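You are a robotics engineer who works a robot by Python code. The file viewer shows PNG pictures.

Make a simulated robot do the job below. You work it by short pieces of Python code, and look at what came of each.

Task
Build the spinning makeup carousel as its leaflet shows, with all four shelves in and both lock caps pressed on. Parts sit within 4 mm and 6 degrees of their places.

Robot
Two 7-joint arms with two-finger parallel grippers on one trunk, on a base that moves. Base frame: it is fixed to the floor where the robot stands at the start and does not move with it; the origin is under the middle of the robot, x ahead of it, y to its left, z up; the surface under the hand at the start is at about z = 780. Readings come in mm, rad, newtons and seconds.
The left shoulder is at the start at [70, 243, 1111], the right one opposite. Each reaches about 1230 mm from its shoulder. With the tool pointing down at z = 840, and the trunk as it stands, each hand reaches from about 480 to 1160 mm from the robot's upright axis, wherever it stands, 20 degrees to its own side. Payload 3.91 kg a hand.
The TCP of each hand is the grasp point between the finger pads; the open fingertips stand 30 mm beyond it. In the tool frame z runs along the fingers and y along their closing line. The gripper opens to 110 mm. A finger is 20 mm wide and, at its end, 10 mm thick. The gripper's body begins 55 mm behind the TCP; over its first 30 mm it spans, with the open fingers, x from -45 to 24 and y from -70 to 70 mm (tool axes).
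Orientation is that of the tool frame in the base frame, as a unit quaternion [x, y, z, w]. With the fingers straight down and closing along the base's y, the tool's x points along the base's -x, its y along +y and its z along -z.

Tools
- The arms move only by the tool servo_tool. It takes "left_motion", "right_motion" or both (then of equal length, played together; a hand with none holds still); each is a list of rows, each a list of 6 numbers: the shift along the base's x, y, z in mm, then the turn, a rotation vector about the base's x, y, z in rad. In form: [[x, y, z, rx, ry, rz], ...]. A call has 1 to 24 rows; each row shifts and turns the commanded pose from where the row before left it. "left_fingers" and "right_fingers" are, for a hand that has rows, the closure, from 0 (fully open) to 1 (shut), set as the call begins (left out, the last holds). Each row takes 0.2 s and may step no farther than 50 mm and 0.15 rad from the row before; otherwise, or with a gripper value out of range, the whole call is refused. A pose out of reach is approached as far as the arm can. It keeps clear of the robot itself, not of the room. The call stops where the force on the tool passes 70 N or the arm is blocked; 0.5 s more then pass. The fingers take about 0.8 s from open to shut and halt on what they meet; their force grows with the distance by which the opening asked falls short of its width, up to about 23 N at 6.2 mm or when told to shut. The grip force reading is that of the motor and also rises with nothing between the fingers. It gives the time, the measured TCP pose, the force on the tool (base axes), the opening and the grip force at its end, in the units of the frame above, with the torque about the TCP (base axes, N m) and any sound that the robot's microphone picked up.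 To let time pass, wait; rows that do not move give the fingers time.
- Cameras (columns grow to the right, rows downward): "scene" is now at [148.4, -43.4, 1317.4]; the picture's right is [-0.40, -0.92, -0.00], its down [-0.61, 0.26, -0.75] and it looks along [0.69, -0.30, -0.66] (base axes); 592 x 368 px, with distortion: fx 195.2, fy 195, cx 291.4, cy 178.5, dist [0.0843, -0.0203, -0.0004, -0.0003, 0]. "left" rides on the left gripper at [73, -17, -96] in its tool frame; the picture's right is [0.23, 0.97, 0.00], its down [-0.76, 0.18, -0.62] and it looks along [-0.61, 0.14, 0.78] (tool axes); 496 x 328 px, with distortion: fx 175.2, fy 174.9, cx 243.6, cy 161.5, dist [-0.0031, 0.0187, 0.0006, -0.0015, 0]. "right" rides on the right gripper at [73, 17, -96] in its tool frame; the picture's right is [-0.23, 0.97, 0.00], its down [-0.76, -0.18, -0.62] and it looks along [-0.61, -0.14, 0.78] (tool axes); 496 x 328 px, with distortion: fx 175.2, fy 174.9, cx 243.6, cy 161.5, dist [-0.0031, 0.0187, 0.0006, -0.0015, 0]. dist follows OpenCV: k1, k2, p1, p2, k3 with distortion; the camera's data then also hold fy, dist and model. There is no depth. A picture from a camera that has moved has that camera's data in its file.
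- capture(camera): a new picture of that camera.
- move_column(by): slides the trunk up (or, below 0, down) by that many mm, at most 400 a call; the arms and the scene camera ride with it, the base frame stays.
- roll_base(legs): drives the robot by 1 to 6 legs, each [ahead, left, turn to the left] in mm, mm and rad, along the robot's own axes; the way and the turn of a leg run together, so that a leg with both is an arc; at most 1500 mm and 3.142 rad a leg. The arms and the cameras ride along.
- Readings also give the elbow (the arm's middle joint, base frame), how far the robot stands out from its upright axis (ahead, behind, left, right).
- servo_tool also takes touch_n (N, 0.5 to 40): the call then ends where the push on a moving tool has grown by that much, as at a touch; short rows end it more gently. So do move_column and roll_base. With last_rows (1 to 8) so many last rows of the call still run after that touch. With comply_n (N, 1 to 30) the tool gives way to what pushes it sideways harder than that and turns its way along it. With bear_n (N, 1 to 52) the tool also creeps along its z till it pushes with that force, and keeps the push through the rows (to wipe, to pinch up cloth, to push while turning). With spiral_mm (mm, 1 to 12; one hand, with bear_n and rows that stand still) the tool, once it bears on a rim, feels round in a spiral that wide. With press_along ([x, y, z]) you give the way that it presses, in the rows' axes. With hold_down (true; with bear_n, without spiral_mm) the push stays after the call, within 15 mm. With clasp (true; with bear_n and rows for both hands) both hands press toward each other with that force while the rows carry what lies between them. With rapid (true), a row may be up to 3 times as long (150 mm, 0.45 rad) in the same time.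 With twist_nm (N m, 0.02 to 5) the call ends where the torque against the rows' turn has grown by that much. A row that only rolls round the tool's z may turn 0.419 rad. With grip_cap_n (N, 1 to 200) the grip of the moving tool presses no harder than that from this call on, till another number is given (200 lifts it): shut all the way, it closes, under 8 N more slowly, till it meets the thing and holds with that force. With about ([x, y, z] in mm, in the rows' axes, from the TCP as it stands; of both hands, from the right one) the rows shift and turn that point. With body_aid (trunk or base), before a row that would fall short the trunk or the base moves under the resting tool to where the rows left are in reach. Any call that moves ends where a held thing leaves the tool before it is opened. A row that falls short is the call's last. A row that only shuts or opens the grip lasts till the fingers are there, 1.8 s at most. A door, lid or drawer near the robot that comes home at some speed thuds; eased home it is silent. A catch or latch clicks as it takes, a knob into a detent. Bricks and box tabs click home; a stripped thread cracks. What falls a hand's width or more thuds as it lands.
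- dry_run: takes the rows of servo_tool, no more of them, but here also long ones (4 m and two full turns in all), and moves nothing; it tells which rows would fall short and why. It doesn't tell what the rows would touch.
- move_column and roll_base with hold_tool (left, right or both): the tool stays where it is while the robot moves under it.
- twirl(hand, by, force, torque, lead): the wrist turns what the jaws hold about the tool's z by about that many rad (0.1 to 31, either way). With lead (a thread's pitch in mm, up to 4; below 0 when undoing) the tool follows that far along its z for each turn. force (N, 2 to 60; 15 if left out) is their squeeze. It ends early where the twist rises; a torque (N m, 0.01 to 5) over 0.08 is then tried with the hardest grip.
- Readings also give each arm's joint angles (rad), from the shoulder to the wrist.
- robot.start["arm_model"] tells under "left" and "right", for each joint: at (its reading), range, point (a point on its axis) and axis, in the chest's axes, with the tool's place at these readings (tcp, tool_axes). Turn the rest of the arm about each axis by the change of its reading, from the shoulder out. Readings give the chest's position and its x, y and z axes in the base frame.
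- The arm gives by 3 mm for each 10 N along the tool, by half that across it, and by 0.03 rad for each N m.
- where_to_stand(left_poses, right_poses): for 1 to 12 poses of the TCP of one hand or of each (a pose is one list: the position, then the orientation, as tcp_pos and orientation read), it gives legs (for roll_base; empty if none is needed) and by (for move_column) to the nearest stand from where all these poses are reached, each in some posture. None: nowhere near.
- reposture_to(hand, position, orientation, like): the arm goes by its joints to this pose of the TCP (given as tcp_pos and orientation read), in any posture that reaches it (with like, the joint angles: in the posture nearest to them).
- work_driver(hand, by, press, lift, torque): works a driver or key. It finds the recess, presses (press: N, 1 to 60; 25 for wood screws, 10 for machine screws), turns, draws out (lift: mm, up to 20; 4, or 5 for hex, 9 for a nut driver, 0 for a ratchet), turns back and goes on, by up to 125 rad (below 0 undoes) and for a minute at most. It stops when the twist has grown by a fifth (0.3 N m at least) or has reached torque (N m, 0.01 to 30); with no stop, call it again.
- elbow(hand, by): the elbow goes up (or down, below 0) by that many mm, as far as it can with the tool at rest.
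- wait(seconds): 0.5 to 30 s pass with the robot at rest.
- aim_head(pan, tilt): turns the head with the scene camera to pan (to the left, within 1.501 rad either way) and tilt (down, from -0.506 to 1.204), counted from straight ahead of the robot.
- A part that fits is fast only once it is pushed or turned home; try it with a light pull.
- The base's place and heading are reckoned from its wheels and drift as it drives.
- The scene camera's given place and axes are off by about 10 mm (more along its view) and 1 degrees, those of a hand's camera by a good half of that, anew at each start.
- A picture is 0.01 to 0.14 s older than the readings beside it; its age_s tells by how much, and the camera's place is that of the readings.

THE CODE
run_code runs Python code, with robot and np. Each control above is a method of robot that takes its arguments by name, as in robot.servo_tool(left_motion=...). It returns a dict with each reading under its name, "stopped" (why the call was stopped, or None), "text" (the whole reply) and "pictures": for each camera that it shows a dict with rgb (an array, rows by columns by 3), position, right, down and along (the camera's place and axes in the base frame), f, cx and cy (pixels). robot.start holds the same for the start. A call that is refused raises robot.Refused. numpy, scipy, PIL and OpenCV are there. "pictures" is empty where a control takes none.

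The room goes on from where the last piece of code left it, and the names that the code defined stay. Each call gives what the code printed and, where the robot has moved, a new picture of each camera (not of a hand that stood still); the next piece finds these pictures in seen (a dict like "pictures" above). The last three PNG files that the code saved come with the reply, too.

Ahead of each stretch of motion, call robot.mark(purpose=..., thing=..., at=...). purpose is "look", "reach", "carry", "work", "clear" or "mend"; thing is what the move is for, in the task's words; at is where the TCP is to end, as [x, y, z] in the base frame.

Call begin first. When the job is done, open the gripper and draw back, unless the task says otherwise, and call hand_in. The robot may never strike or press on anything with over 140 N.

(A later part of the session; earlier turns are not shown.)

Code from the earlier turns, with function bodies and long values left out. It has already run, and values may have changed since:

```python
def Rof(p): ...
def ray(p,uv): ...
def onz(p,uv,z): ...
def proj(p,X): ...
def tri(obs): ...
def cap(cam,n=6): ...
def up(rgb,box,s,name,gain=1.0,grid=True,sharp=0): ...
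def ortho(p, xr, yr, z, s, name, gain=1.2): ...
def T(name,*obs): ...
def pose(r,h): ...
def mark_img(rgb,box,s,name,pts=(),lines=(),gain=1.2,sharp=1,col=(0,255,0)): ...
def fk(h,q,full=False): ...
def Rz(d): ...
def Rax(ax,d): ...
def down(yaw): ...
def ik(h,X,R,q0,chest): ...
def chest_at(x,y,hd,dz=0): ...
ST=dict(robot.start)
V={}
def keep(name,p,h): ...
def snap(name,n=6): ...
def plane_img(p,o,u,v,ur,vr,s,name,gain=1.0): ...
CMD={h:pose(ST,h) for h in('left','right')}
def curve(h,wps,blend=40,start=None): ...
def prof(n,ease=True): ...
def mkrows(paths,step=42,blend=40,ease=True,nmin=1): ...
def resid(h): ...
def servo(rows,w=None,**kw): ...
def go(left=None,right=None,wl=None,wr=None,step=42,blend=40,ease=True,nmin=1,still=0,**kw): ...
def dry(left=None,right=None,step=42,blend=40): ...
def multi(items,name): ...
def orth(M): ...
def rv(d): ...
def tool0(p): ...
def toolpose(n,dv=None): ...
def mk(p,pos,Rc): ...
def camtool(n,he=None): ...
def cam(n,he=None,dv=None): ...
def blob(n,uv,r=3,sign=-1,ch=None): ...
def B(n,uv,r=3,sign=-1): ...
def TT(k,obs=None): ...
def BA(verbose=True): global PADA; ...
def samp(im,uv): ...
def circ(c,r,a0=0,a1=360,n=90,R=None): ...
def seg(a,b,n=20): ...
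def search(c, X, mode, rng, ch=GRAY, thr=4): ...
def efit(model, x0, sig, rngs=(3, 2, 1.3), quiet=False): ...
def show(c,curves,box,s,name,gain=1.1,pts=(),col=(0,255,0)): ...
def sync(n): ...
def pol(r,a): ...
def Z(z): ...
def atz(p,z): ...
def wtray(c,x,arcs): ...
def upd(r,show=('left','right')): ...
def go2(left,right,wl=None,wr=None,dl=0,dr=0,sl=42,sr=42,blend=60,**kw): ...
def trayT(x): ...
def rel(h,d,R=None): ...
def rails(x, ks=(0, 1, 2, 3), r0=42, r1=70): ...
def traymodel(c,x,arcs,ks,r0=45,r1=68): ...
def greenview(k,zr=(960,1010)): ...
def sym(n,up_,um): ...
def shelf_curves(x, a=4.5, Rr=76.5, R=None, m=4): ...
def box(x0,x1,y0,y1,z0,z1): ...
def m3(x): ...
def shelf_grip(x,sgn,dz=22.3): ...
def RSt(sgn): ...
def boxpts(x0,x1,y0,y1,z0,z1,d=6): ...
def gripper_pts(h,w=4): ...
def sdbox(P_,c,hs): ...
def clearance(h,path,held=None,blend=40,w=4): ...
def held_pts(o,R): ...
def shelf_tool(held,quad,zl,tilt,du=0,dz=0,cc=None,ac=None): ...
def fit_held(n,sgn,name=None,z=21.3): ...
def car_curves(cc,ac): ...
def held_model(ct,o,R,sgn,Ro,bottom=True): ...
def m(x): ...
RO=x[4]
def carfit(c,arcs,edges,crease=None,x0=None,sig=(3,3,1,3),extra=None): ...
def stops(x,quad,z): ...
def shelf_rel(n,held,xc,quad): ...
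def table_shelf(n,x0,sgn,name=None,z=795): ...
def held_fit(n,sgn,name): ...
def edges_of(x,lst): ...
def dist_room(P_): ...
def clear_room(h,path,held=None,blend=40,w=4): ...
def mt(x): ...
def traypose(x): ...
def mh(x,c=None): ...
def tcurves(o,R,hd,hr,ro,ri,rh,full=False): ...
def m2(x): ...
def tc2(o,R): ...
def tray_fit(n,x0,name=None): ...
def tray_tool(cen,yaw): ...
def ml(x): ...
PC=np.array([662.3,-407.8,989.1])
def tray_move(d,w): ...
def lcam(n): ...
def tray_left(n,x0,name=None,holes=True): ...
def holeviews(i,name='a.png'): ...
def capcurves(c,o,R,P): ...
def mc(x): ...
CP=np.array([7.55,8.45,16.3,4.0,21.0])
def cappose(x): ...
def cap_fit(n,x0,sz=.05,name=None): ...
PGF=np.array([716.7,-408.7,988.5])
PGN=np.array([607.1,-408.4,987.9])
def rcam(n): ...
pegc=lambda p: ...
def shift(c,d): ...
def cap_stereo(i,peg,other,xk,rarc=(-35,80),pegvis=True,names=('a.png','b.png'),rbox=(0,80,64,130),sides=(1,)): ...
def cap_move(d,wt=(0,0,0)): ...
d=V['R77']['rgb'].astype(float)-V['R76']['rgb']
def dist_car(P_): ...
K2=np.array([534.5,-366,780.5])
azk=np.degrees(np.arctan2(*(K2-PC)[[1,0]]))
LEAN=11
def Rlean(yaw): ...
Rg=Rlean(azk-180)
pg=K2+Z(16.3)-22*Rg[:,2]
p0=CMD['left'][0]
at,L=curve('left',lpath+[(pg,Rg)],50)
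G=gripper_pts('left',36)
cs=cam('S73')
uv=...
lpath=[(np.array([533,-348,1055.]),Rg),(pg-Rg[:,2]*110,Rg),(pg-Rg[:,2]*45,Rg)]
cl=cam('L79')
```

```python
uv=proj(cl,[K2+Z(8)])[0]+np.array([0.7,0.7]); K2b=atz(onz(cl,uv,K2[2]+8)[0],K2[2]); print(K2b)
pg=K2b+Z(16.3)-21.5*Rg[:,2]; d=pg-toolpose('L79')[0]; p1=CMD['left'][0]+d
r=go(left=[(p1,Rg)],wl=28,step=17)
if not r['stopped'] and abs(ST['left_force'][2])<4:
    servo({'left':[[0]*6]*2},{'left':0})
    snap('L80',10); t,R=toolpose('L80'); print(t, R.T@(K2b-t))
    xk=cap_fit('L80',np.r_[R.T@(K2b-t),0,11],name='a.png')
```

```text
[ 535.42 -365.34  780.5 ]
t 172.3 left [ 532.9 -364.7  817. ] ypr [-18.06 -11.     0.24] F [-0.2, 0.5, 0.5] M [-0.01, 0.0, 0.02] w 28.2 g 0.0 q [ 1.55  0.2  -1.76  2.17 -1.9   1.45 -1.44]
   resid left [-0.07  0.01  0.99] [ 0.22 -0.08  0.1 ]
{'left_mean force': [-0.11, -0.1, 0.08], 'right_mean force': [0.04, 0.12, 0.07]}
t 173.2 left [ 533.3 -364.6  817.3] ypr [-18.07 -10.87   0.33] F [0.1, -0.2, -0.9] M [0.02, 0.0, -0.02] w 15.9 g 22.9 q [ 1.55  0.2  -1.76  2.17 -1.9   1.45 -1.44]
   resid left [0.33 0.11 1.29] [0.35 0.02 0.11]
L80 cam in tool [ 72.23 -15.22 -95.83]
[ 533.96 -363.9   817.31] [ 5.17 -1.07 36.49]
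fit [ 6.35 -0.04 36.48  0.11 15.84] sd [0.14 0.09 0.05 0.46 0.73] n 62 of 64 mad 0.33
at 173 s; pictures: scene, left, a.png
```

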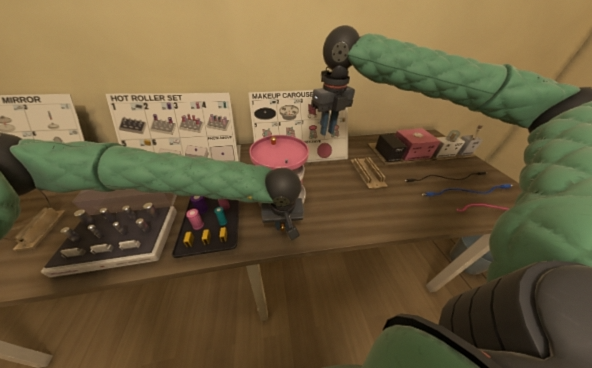

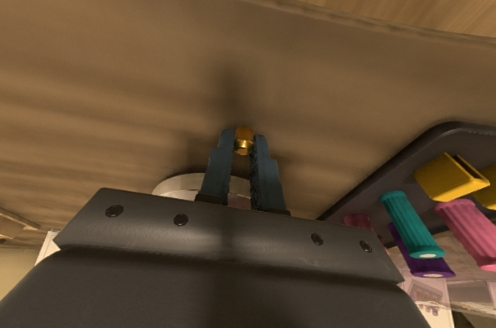

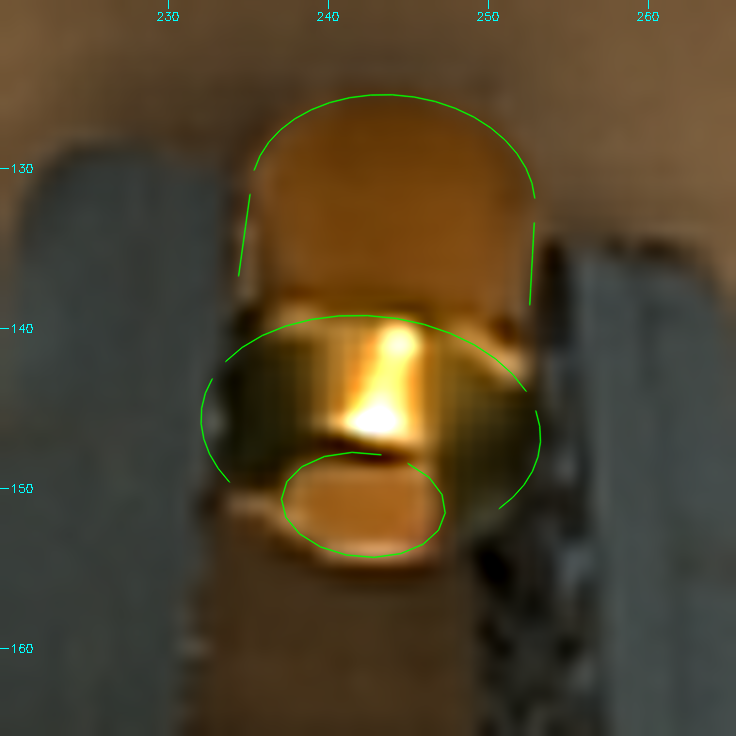

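```python
xk=np.array([5.3,0,38.3,0,11.5])
cr=rcam('R79')
b0=blob('R72',(120.3,191.7),4,1,(-1,1.6,0)); b1=blob('R79',(119,191.7),4,1,(-1,1.6,0)); print(b0,b1)
PGN2=PGN+onz(cr,b1,988)[0]-onz(cr,b0,988)[0]; print(PGN2)
RL=Rlean(-53); pe=PGN2+Z(11)-RL@xk[:3]; print(pe)
p0=CMD['left'][0]
lpath=[(p0-Rg[:,2]*60,Rg),(np.array([535,-368,1058.]),Rlean(-38)),(pe+Z(16)+np.array([-6,3,0]),RL),(pe,RL)]
hp=np.vstack(capcurves(camtool('L80'),*cappose(xk),CP)+[circ(xk[:3],8,0,350,12)])
clearance('left',lpath,hp,blend=35,w=16); dry(left=lpath+[(pe-Z(22),RL)],blend=35)
at,L=curve('left',lpath,35)
print([(round(s,2),round(float(dist_car(hp@at(s)[1].T+at(s)[0]).min()),1)) for s in np.linspace(0.5,1,16).tolist()])
```

```text
[120.3  191.74] [118.96 191.68]
[ 607.5  -406.86  987.9 ]
[ 606.23 -405.18 1037.51]
{'body': (36.5, 0.0), 'bulge': (15.1, 0.0), 'cam': (121.9, 0.0), 'fing': (12.2, 1.0), 'wrist': (24.3, 0.0), 'held': (5.4, 1.0)}
every row is in reach
[(0.5, 41.0), (0.53, 40.1), (0.57, 39.2), (0.6, 38.3), (0.63, 37.5), (0.67, 36.9), (0.7, 36.9), (0.73, 35.5), (0.77, 32.4), (0.8, 28.1), (0.83, 25.3), (0.87, 23.3), (0.9, 22.3), (0.93, 20.6), (0.97, 15.5), (1.0, 5.4)]
at 173 s; pictures: scene
```

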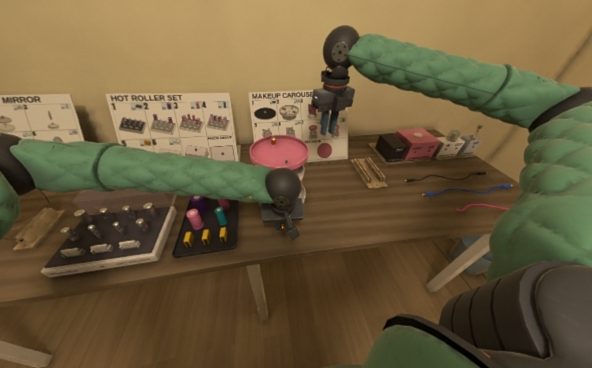

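```python
robot.mark(purpose='carry',thing='second lock cap',at=[float(v) for v in pe-Z(19)])
go(left=lpath,blend=35,step=34)
snap('L81',10); snap('R81',10); snap('S81',10)
cl=cam('L81'); cr=rcam('R81'); t,R=toolpose('L81'); ok_,Rk=cappose(xk); ow=t+R@ok_; print(ow,ow-PGN2)
show(cl,capcurves(cl,ow,R@Rk,CP)+pegc(PGN2),(215,100,270,160),13,'a.png',1.3)
show(cr,capcurves(cr,ow,R@Rk,CP)+pegc(PGN2),(85,175,140,220),15,'b.png',1.3)
multi([('L81',(215,100,270,160),9,1.3),('R81',(85,165,140,225),9,1.3),('S81',(270,135,305,175),13,1.3)],'c.png')
```

```text
t 176.1 left [ 604.5 -404.3 1037.3] ypr [-53.   -10.88   0.3 ] F [0.5, -0.4, 0.1] M [0.0, -0.01, -0.02] w 15.9 g 23.4 q [ 1.72  0.21 -1.46  1.99 -1.54  1.51 -2.27]
   resid left [-1.73  0.88 -0.21] [ 0.27 -0.16  0.05]
L81 cam in tool [ 72.65 -16.49 -95.21]
R81 cam in tool [ 75.79  16.99 -97.04]
[ 606.23 -405.88  998.35] [-1.27  0.99 10.45]
at 176 s; pictures: scene, left, a.png, b.png, c.png
```

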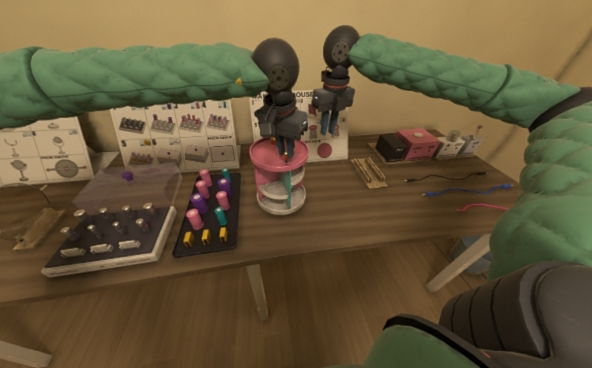

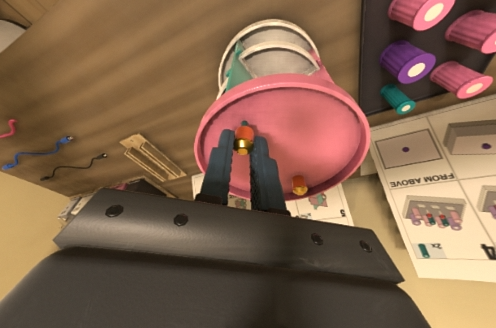

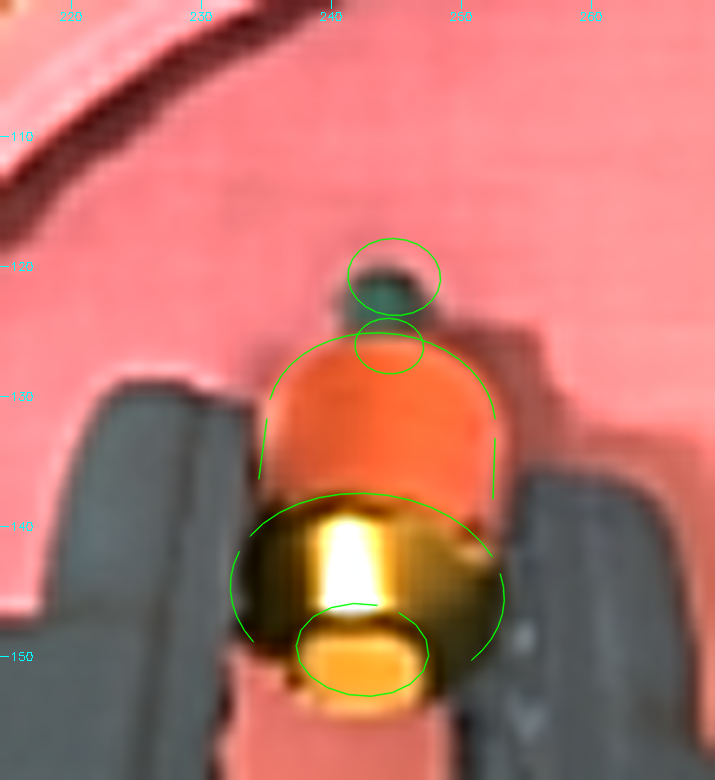

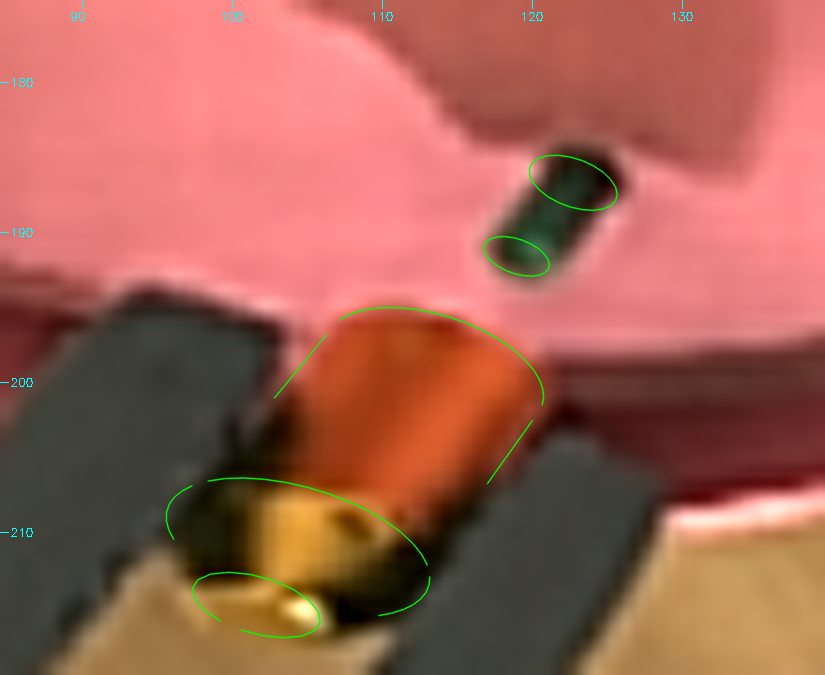

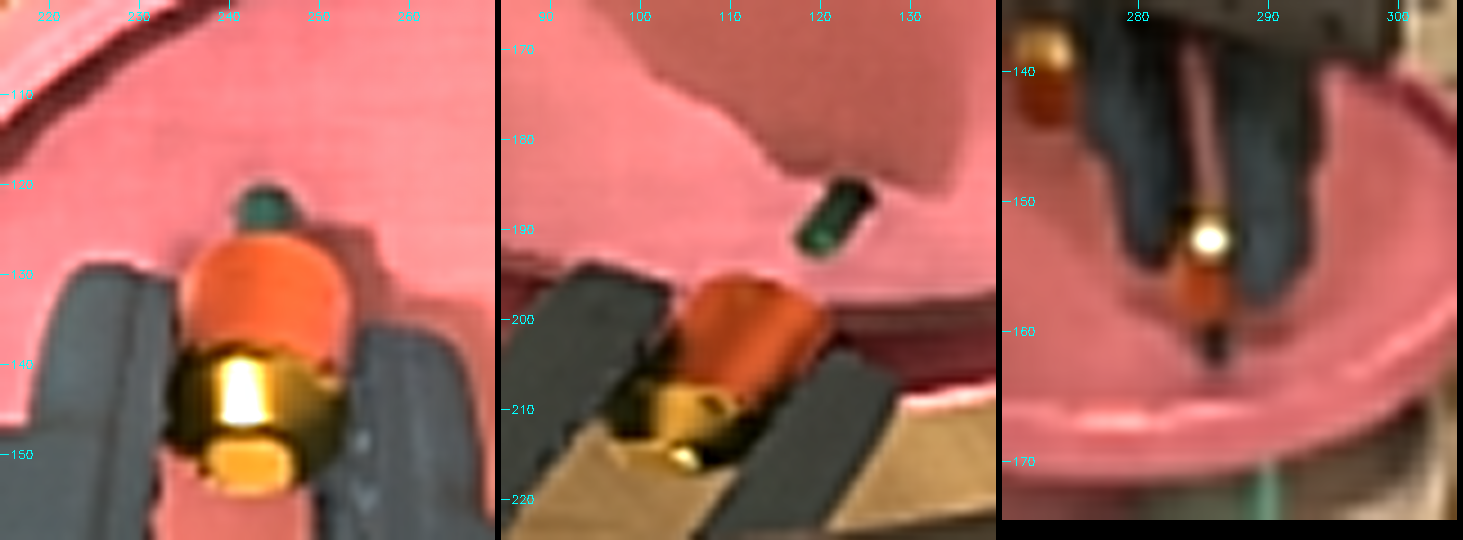

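```python
CP2=np.array([7.55,8.45,16.8,4.0,22.0])
def cap_stereo2(i,x0,pegvis=True,names=('a.png','b.png'),sg=None):
    cl=cam('L%d'%i); cr=rcam('R%d'%i); t,R=toolpose('L%d'%i)
    az=lambda c,p:np.degrees(np.arctan2(*(np.array(c['position'])-p)[[1,0]]))
    azl,azr=az(cl,PGN2),az(cr,PGN2)
    def m(x):
        c=shift(cl,x[:3]); ok_,Rk=cappose(x[3:8]); o=t+x[:3]+R@ok_; Rw=R@Rk; peg=PGN2+np.r_[x[8:10],0]
        tc=peg+pol(54.6,x[10])+Z(-7.7+11.4); Rt=rv([0,-.3,0])
        cv=capcurves(c,o,Rw,CP2); cw=capcurves(cr,o,Rw,CP2)
        out=[(c,cv[k],'e') for k in(0,5,6)]+[(c,circ(tc,87.55,15,75,25,Rt),'e'),(c,circ(tc,87.55,185,222,16,Rt),'e'),(c,circ(tc,84,95,175,30,Rt),'e')]
        if pegvis: out+=[(c,circ(peg-Z(8),3.3,azl-80,azl+80,14),'e')]
        out+=[(cr,circ(peg-Z(8),3.3,azr-80,azr+80,12),'e')]+[(cr,peg+seg(pol(3,azr+s*90)-Z(7),pol(3,azr+s*90)-Z(3),5),'e') for s in(1,-1)]
        out+=[(cr,cw[k],'e') for k in(0,5)]
        return out
    x=efit(m,x0,[2,2,2,1,.4,1.5,1,3,1,1,2] if sg is None else sg,rngs=(2.6,2,1.3,1.2))
    M=m(x)
    if names:
        show(shift(cl,x[:3]),[k[1] for k in M if k[0] is not cr],(185,70,385,205),6,names[0],1.2); show(cr,[k[1] for k in M if k[0] is cr],(85,175,140,220),12,names[1],1.3)
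    off=t+x[:3]+R@x[3:6]-PGN2-np.r_[x[8:10],0]; print('cap bottom - peg top',off)
    return off,x
off,xs=cap_stereo2(81,np.r_[-1,2,0,5.0,0.2,38.3,0,12,0,-.7,-1])
```

```text
fit [-1.12  0.67 -0.14  5.01  0.57 38.5  -1.11 12.79  0.43 -1.42 -0.35] sd [0.18 0.22 0.12 0.15 0.13 0.18 0.52 0.58 0.17 0.19 0.15] n 180 of 193 mad 0.13
cap bottom - peg top [-2.17  3.16 10.17]
at 176 s; pictures: a.png, b.png
```

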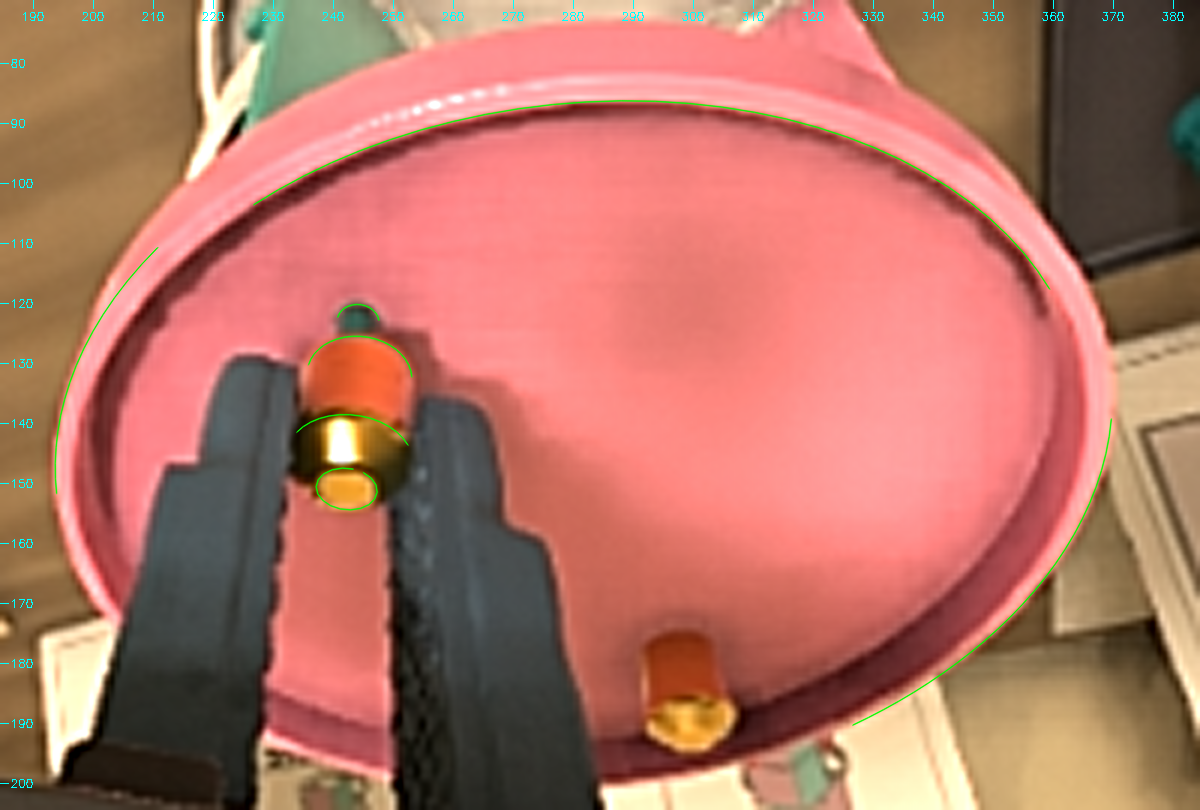

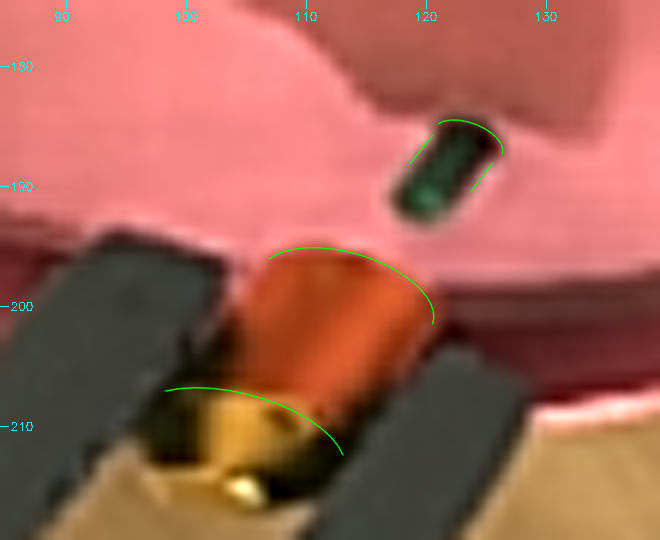

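```python
xk=xs[3:8]
go(left=[cap_move([1.8,-2.8,-8.6],(0,-1.3,0))],step=3.4,ease=False)
snap('L82',10); snap('R82',10)
off,xs=cap_stereo2(82,xs)
multi([('L82',(215,100,270,160),9,1.3),('R82',(95,165,150,225),9,1.3)],'c.png')
```

```text
t 177.1 left [ 606.2 -405.7 1029.3] ypr [-52.84 -12.48   0.17] F [0.1, -0.6, -0.1] M [-0.01, 0.01, 0.0] w 15.9 g 23.5 q [ 1.71  0.21 -1.47  2.   -1.57  1.49 -2.26]
   resid left [-1.3   1.58  0.46] [-0.04 -0.25  0.2 ]
L82 cam in tool [ 71.8  -17.55 -95.32]
R82 cam in tool [ 75.79  17.09 -97.04]
fit [-1.61  0.59  0.04  5.37  0.37 38.19 -1.3  13.73  0.49 -1.35 -0.58] sd [0.17 0.22 0.12 0.14 0.12 0.18 0.42 0.49 0.16 0.18 0.17] n 175 of 193 mad 0.12
cap bottom - peg top [-1.03  0.34  2.76]
at 177 s; pictures: scene, left, a.png, b.png, c.png
```

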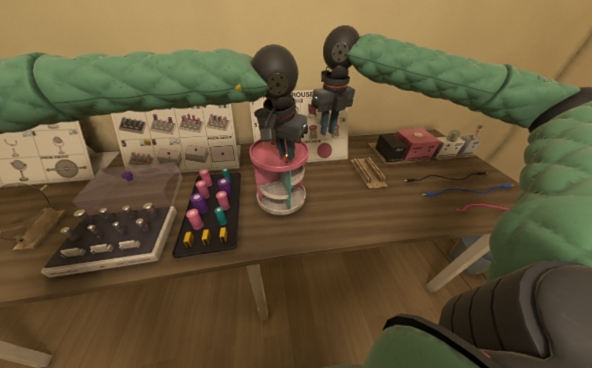

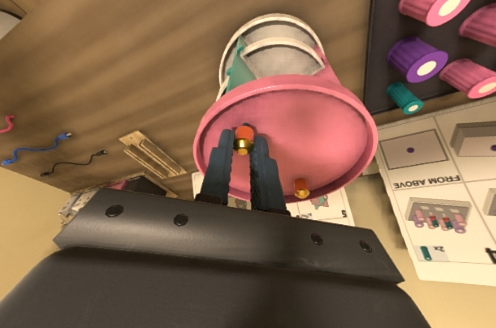

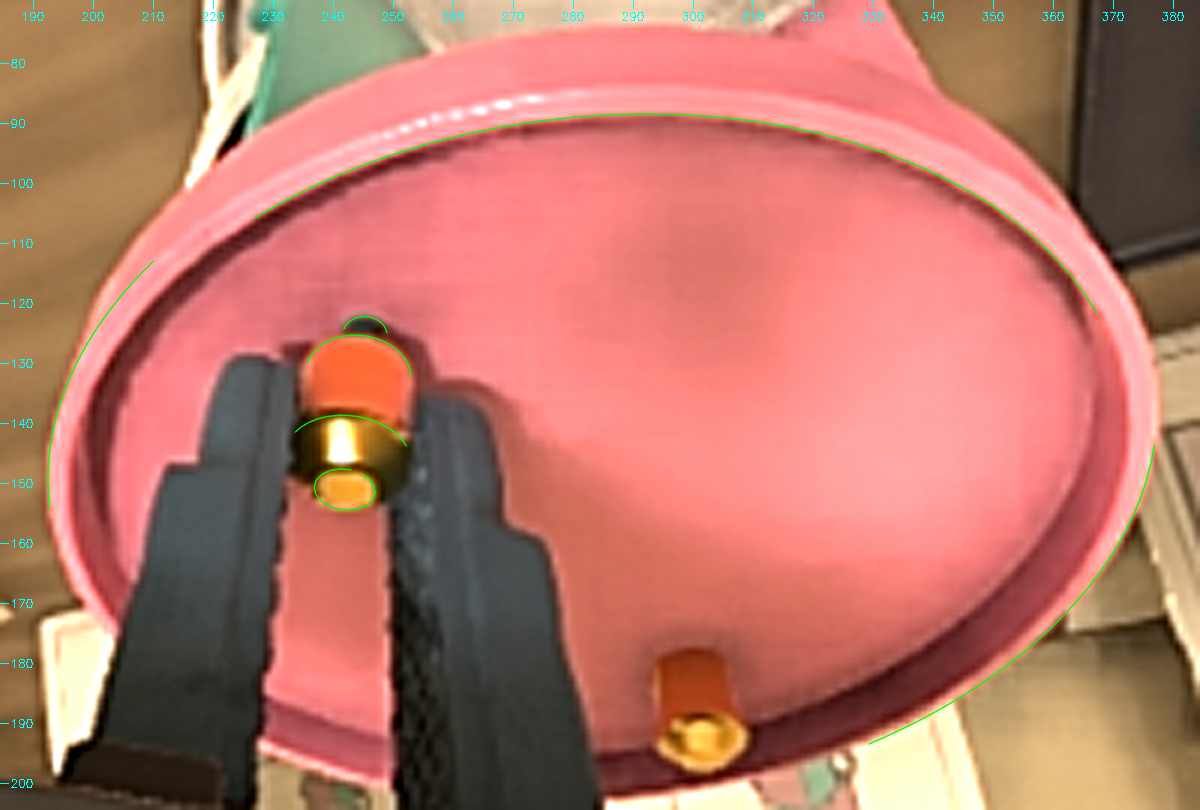

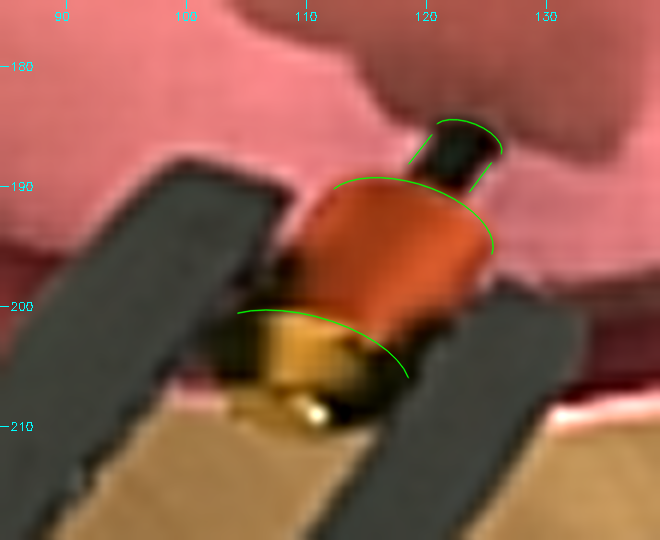

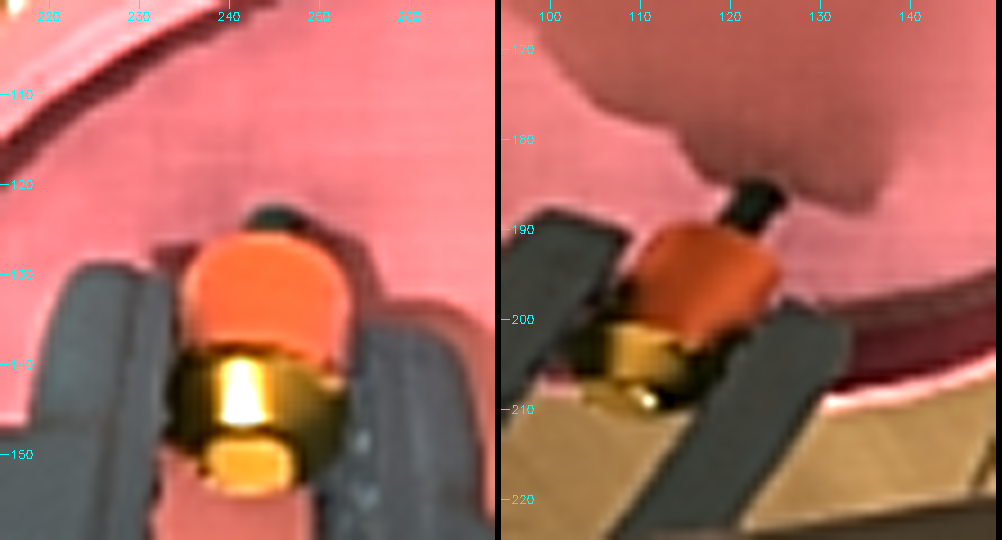

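```python
xk=xs[3:8]
r=servo({'left':[[0.85,0,-1.2,0,0,0],[0,0,-1.3,0,0,0],[0,0,-1.3,0,0,0],[0,0,-1.3,0,0,0]]},touch_n=4)
snap('L83',10); snap('R83',10)
off,xs=cap_stereo2(83,xs,pegvis=False,names=None,sg=[2,2,2,.5,.3,.5,1,2,1,1,1])
multi([('L83',(215,100,270,160),9,1.3),('R83',(95,165,150,225),9,1.3)],'c.png')
```

```text
t 178.3 left [ 607.7 -406.  1023.7] ypr [-52.83 -12.53   0.07] F [-0.8, -1.0, 0.7] M [-0.02, 0.03, 0.0] w 15.9 g 22.8 q [ 1.71  0.21 -1.48  2.   -1.58  1.49 -2.26]
   resid left [-0.65  1.28 -0.04] [-0.14 -0.2   0.19]
L83 cam in tool [ 73.6  -16.33 -95.98]
R83 cam in tool [ 75.79  17.09 -96.94]
fit [-3.    2.06 -0.14  4.87  0.45 38.98 -1.26 13.94 -0.62  1.51 -1.29] sd [0.21 0.39 0.12 0.15 0.12 0.23 0.42 0.51 0.2  0.26 0.41] n 155 of 179 mad 0.21
cap bottom - peg top [ 0.48 -0.8  -3.56]
at 178 s; pictures: scene, left, c.png
```

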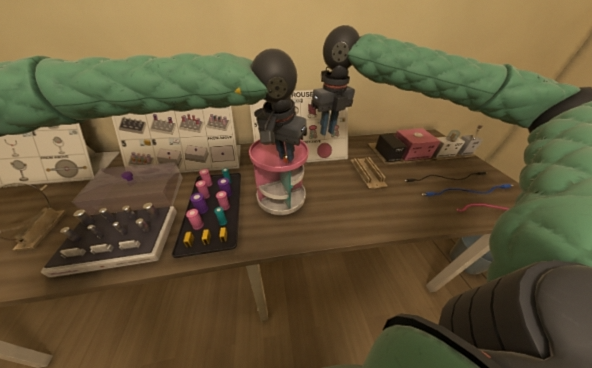

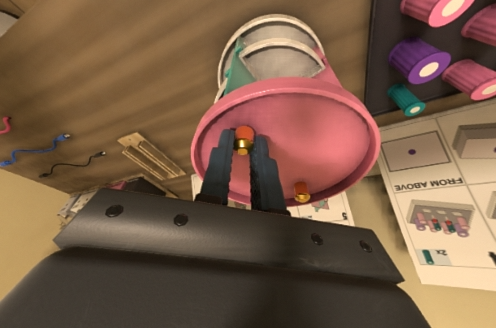

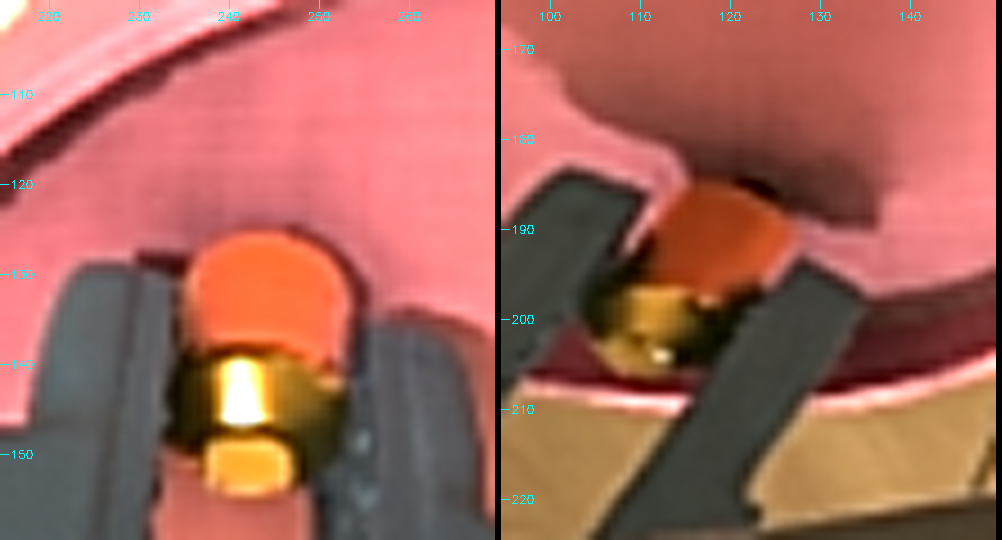

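```python
robot.mark(purpose='work',thing='second lock cap',at=[607.,-406.,1018.])
r=servo({'left':[[0,0,-1.2,0,0,0]]*9},touch_n=12)
snap('L84',10); snap('R84',10)
multi([('L84',(215,100,270,160),9,1.3),('R84',(95,165,150,225),9,1.3)],'c.png')
```

```text
STOPPED: stopped in row 9 (left hand): the force on the tool changed by as much as was asked; the commanded pose now lies on the row's line, as far along as the tool got
{'heard': 'snap'}
t 180.9 left [ 606.8 -405.5 1019.7] ypr [-52.81 -12.38  -0.14] F [-0.5, -1.5, 1.6] M [-0.09, 0.1, 0.03] w 15.9 g 22.8 q [ 1.7   0.21 -1.48  2.   -1.58  1.48 -2.26]
   resid left [-1.55  1.78  6.76] [-0.15  0.06  0.16]
L84 cam in tool [ 72.55 -16.39 -95.54]
R84 cam in tool [ 75.69  17.08 -97.04]
at 181 s; pictures: scene, left, c.png
```

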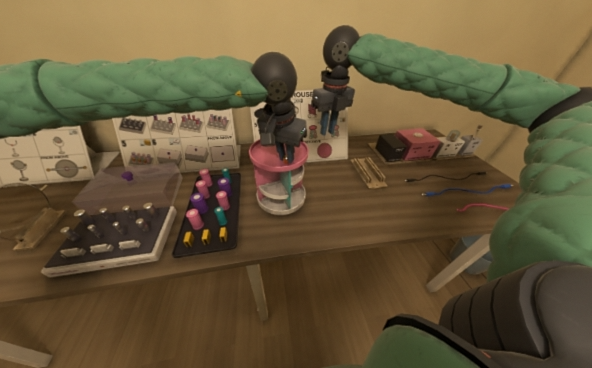

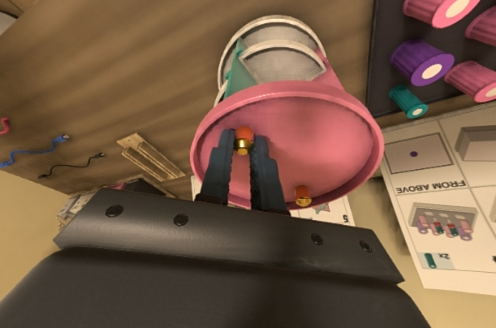

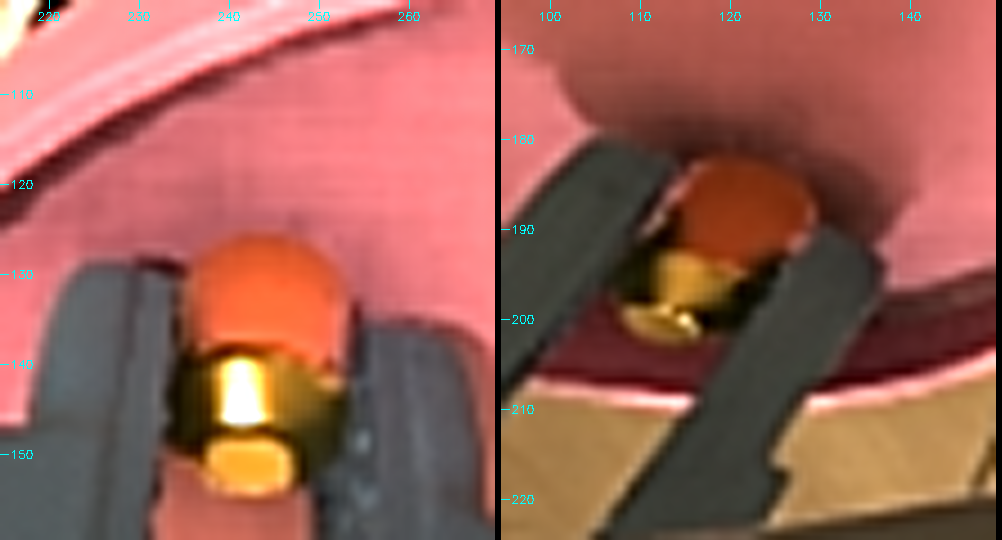

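```python
r=servo({'left':[[0,0,0.9,0,0,0]]*2+[[0]*6]*3})
snap('R85',8)
d=V['R85']['rgb'].astype(float)-V['R84']['rgb']; up(np.clip(128+d*2,0,255).astype(np.uint8),(0,30,220,220),4,'a.png',1.0);
```

```text
{'left_mean force': [0.83, -1.12, -3.55], 'right_mean force': [-0.21, 0.26, 0.06]}
t 182.0 left [ 606.9 -405.  1020.1] ypr [-52.65 -12.37  -0.16] F [-0.3, -2.0, -3.8] M [-0.07, 0.13, -0.01] w 15.9 g 23.0 q [ 1.7   0.21 -1.48  2.   -1.58  1.48 -2.26]
   resid left [ 0.1  0.5 -1.4] [-0.01  0.02  0.15]
R85 cam in tool [ 75.79  17.09 -97.04]
at 182 s; pictures: scene, a.png
```

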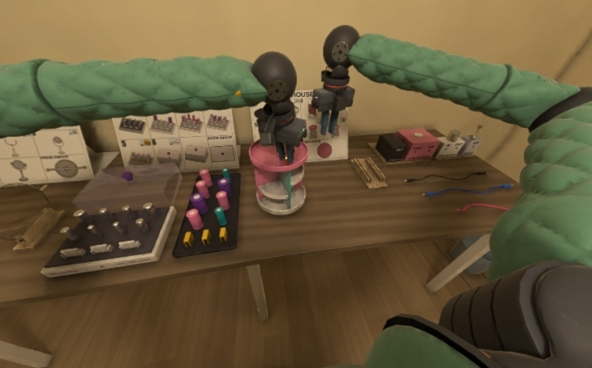

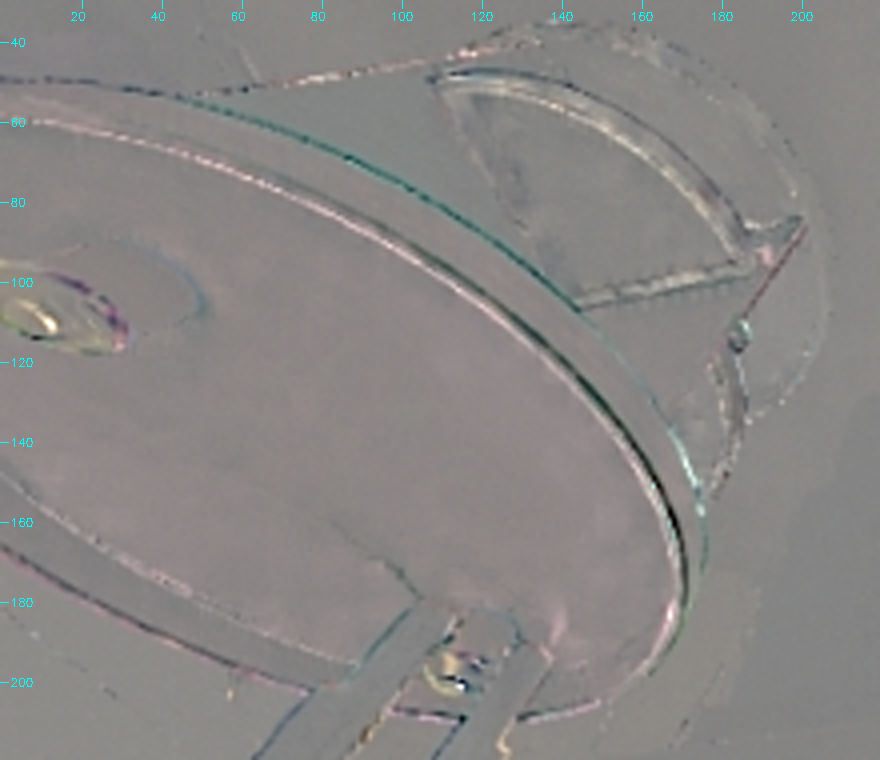

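```python
p0=CMD['left'][0]; pl=np.array([680,-205,1075.]); pr=np.array([668,-655,1075.])
robot.mark(purpose='clear',thing='finished carousel',at=[float(v) for v in pl])
servo({'left':[[0,0,-1.4,0,0,0],[0]*6]},{'left':24})
go(left=[(p0+Z(28),None)],step=15)
snap('R86',8); snap('L86',8)
go2([(p0+Z(50)+np.array([8,30,0]),None),(pl,down(-55))],[(pr,None)],wl=100,wr=100,sl=36,sr=20,blend=30)
snap('L87',12); snap('R87',12); snap('S87',12)
up(V['L87']['rgb'],(0,30,220,230),5,'a.png',1.2); up(V['R87']['rgb'],(0,30,220,230),5,'b.png',1.3); up(V['S87']['rgb'],(240,128,320,222),11,'c.png',1.3)
```

```text
t 182.7 left [ 607.  -405.6 1019.7] ypr [-52.64 -12.42  -0.26] F [0.1, -0.1, -1.1] M [0.02, -0.02, 0.01] w 23.9 g 0.0 q [ 1.7   0.21 -1.48  2.   -1.58  1.48 -2.26]
   resid left [ 0.2 -0.1 -0.4] [-0.11  0.07  0.14]
t 183.5 left [ 608.4 -406.8 1048.2] ypr [-52.64 -12.42  -0.26] F [-0.5, 0.1, -0.9] M [-0.02, -0.02, -0.01] w 23.9 g 0.1 q [ 1.73  0.21 -1.45  1.99 -1.54  1.51 -2.27]
   resid left [ 1.6 -1.3 -1.3] [-0.11  0.07  0.14]
R86 cam in tool [ 75.79  17.09 -97.04]
L86 cam in tool [ 72.77 -17.35 -95.11]
rows 8
t 185.5 left [ 681.5 -205.3 1071.6] ypr [-55.03   0.1   -0.05] F [-0.5, 0.1, -0.1] M [0.02, 0.0, 0.01] w 100.3 g 0.0 q [ 1.74  0.53 -1.43  2.   -1.36  1.71 -2.61]
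t 185.5 right [ 667.7 -656.7 1072.1] ypr [-178.74    0.13   -1.14] F [0.7, -0.9, -0.5] M [-0.01, 0.02, 0.01] w 100.2 g 0.0 q [ 1.69  1.34 -1.37  2.05  1.75 -1.82 -2.42]
   resid left [ 1.5 -0.3 -3.4] [ 0.05  0.1  -0.03]
   resid right [-0.3 -1.7 -2.9] [ 0.12 -0.46 -0.12]
L87 cam in tool [ 72.95 -16.55 -96.46]
R87 cam in tool [ 73.91  17.49 -96.9 ]
at 186 s; pictures: scene, right, left, a.png, b.png, c.png
```

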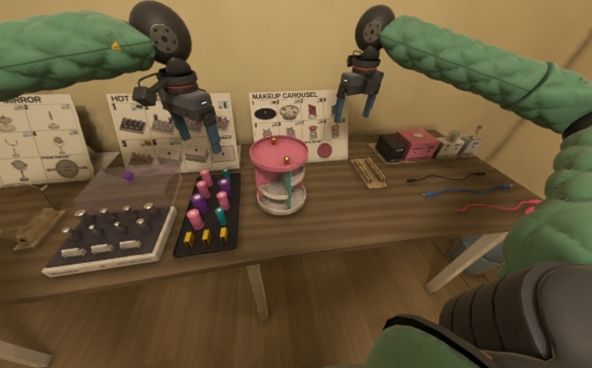

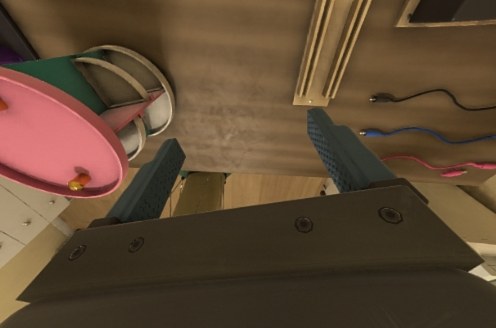

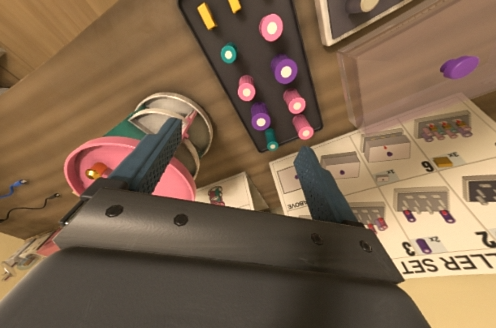

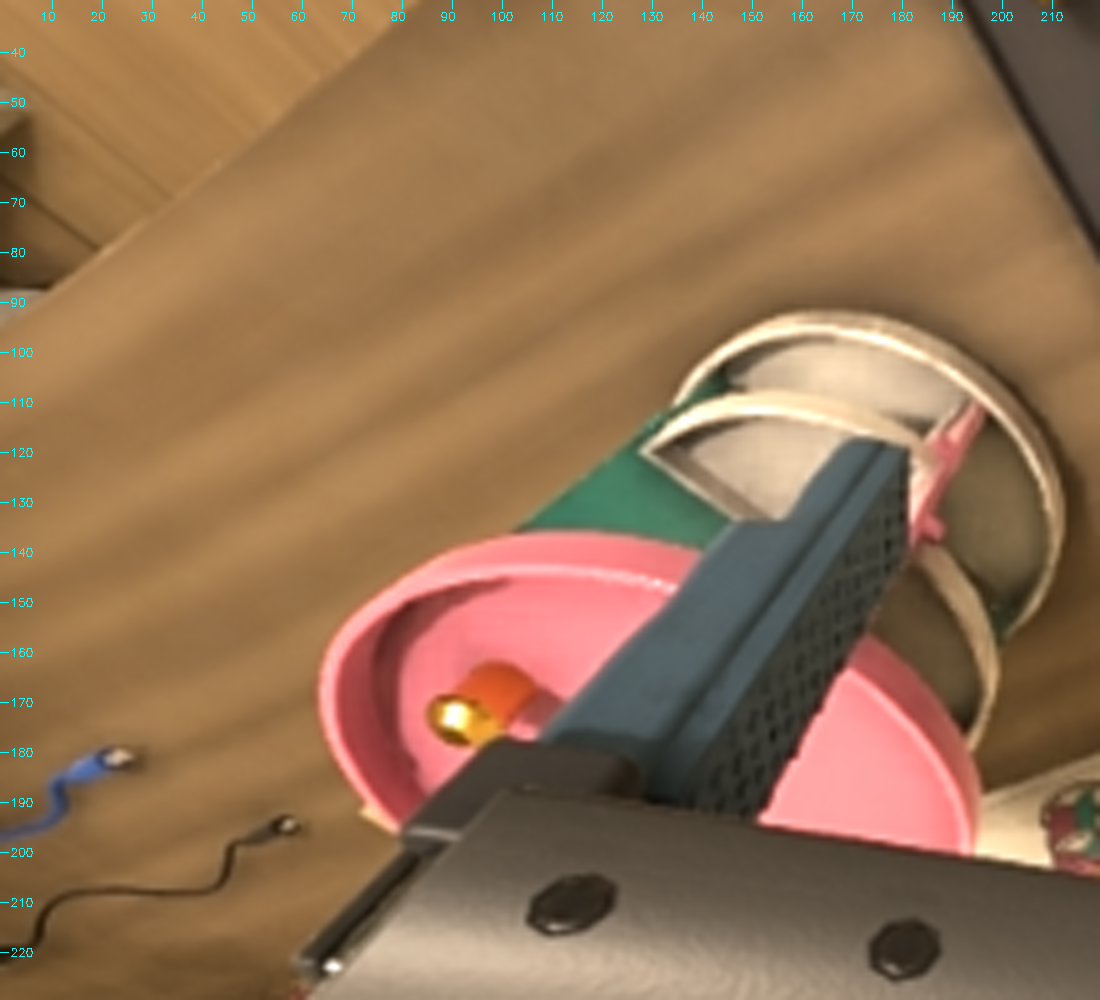

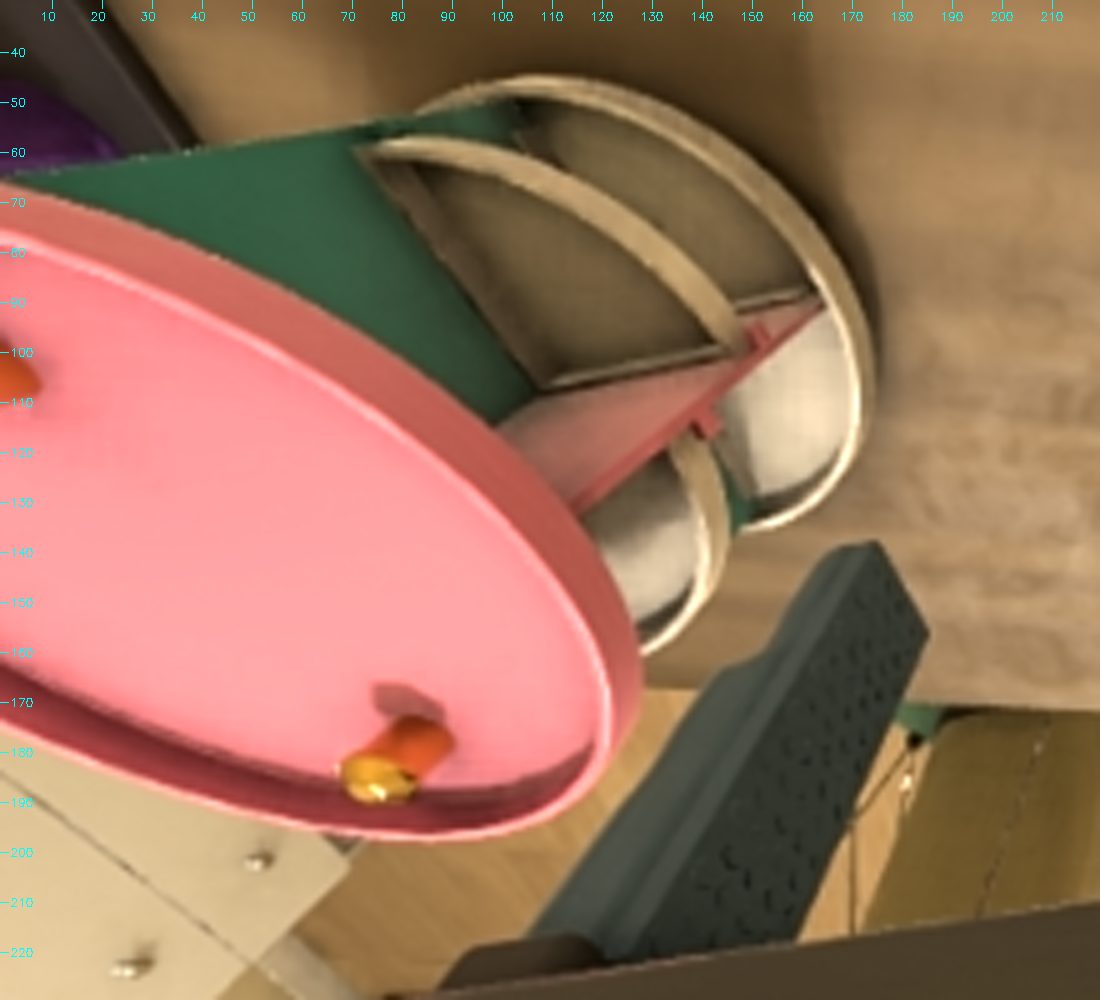

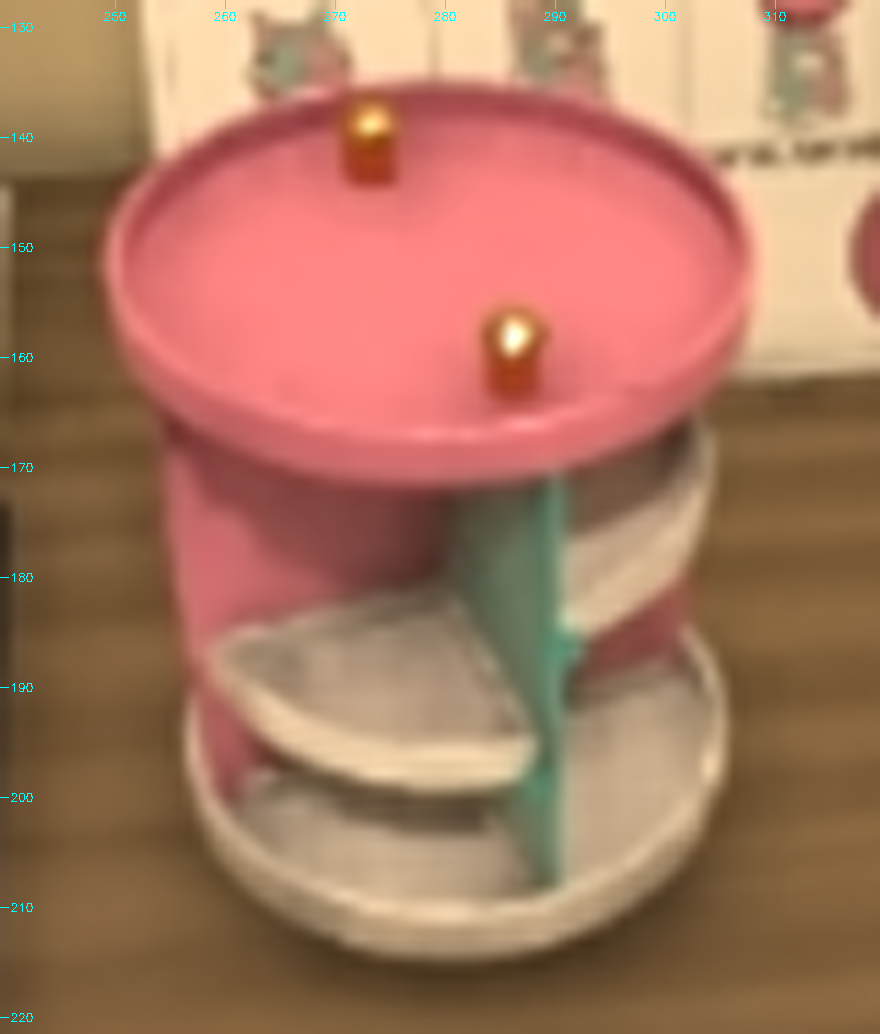

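```python
def full(cx,a=-0.5):
    o=np.array([cx[0],cx[1],cx[2]-809.5]); out=[circ(o+Z(809.5),86.1,0,360,90),circ(o+Z(991.4),87.55,0,360,90)]
    for q,z in((135,871),(-45,871),(45,921.5),(225,921.5)): out+=shelf_curves([o[0],o[1],o[2]+z,q+a],3,RO,m=0)[2:]
    for s in(1,-1): out+=[circ(o+pol(54.6*s,a)+Z(980),7.55,0,360,24),circ(o+pol(54.6*s,a)+Z(1001.5),4,0,360,24)]
    return out
cl,cr=cam('L87'),cam('R87')
xa,_=carfit(cl,[(15,80),(100,170)],[],sig=(4,4,.5,.1)); xb,_=carfit(cr,[(-170,-100),(-80,-10)],[],sig=(4,4,.5,.1))
show(cl,full(xa),(55,85,220,210),7,'a.png',1.2); show(cr,full(xb),(0,38,185,205),6,'b.png',1.3)
d=V['R86']['rgb'].astype(float)-V['R72']['rgb']; up(np.clip(128+d*2,0,255).astype(np.uint8),(0,30,220,220),4,'c.png',1.0);
```

```text
fit [ 662.7  -409.16  809.25    0.  ] sd [0.14 0.26 0.54 0.1 ] n 60 of 60 mad 0.1
fit [ 663.77 -410.56  809.08    0.  ] sd [0.2  0.31 0.65 0.1 ] n 56 of 60 mad 0.12
at 186 s; pictures: a.png, b.png, c.png
```

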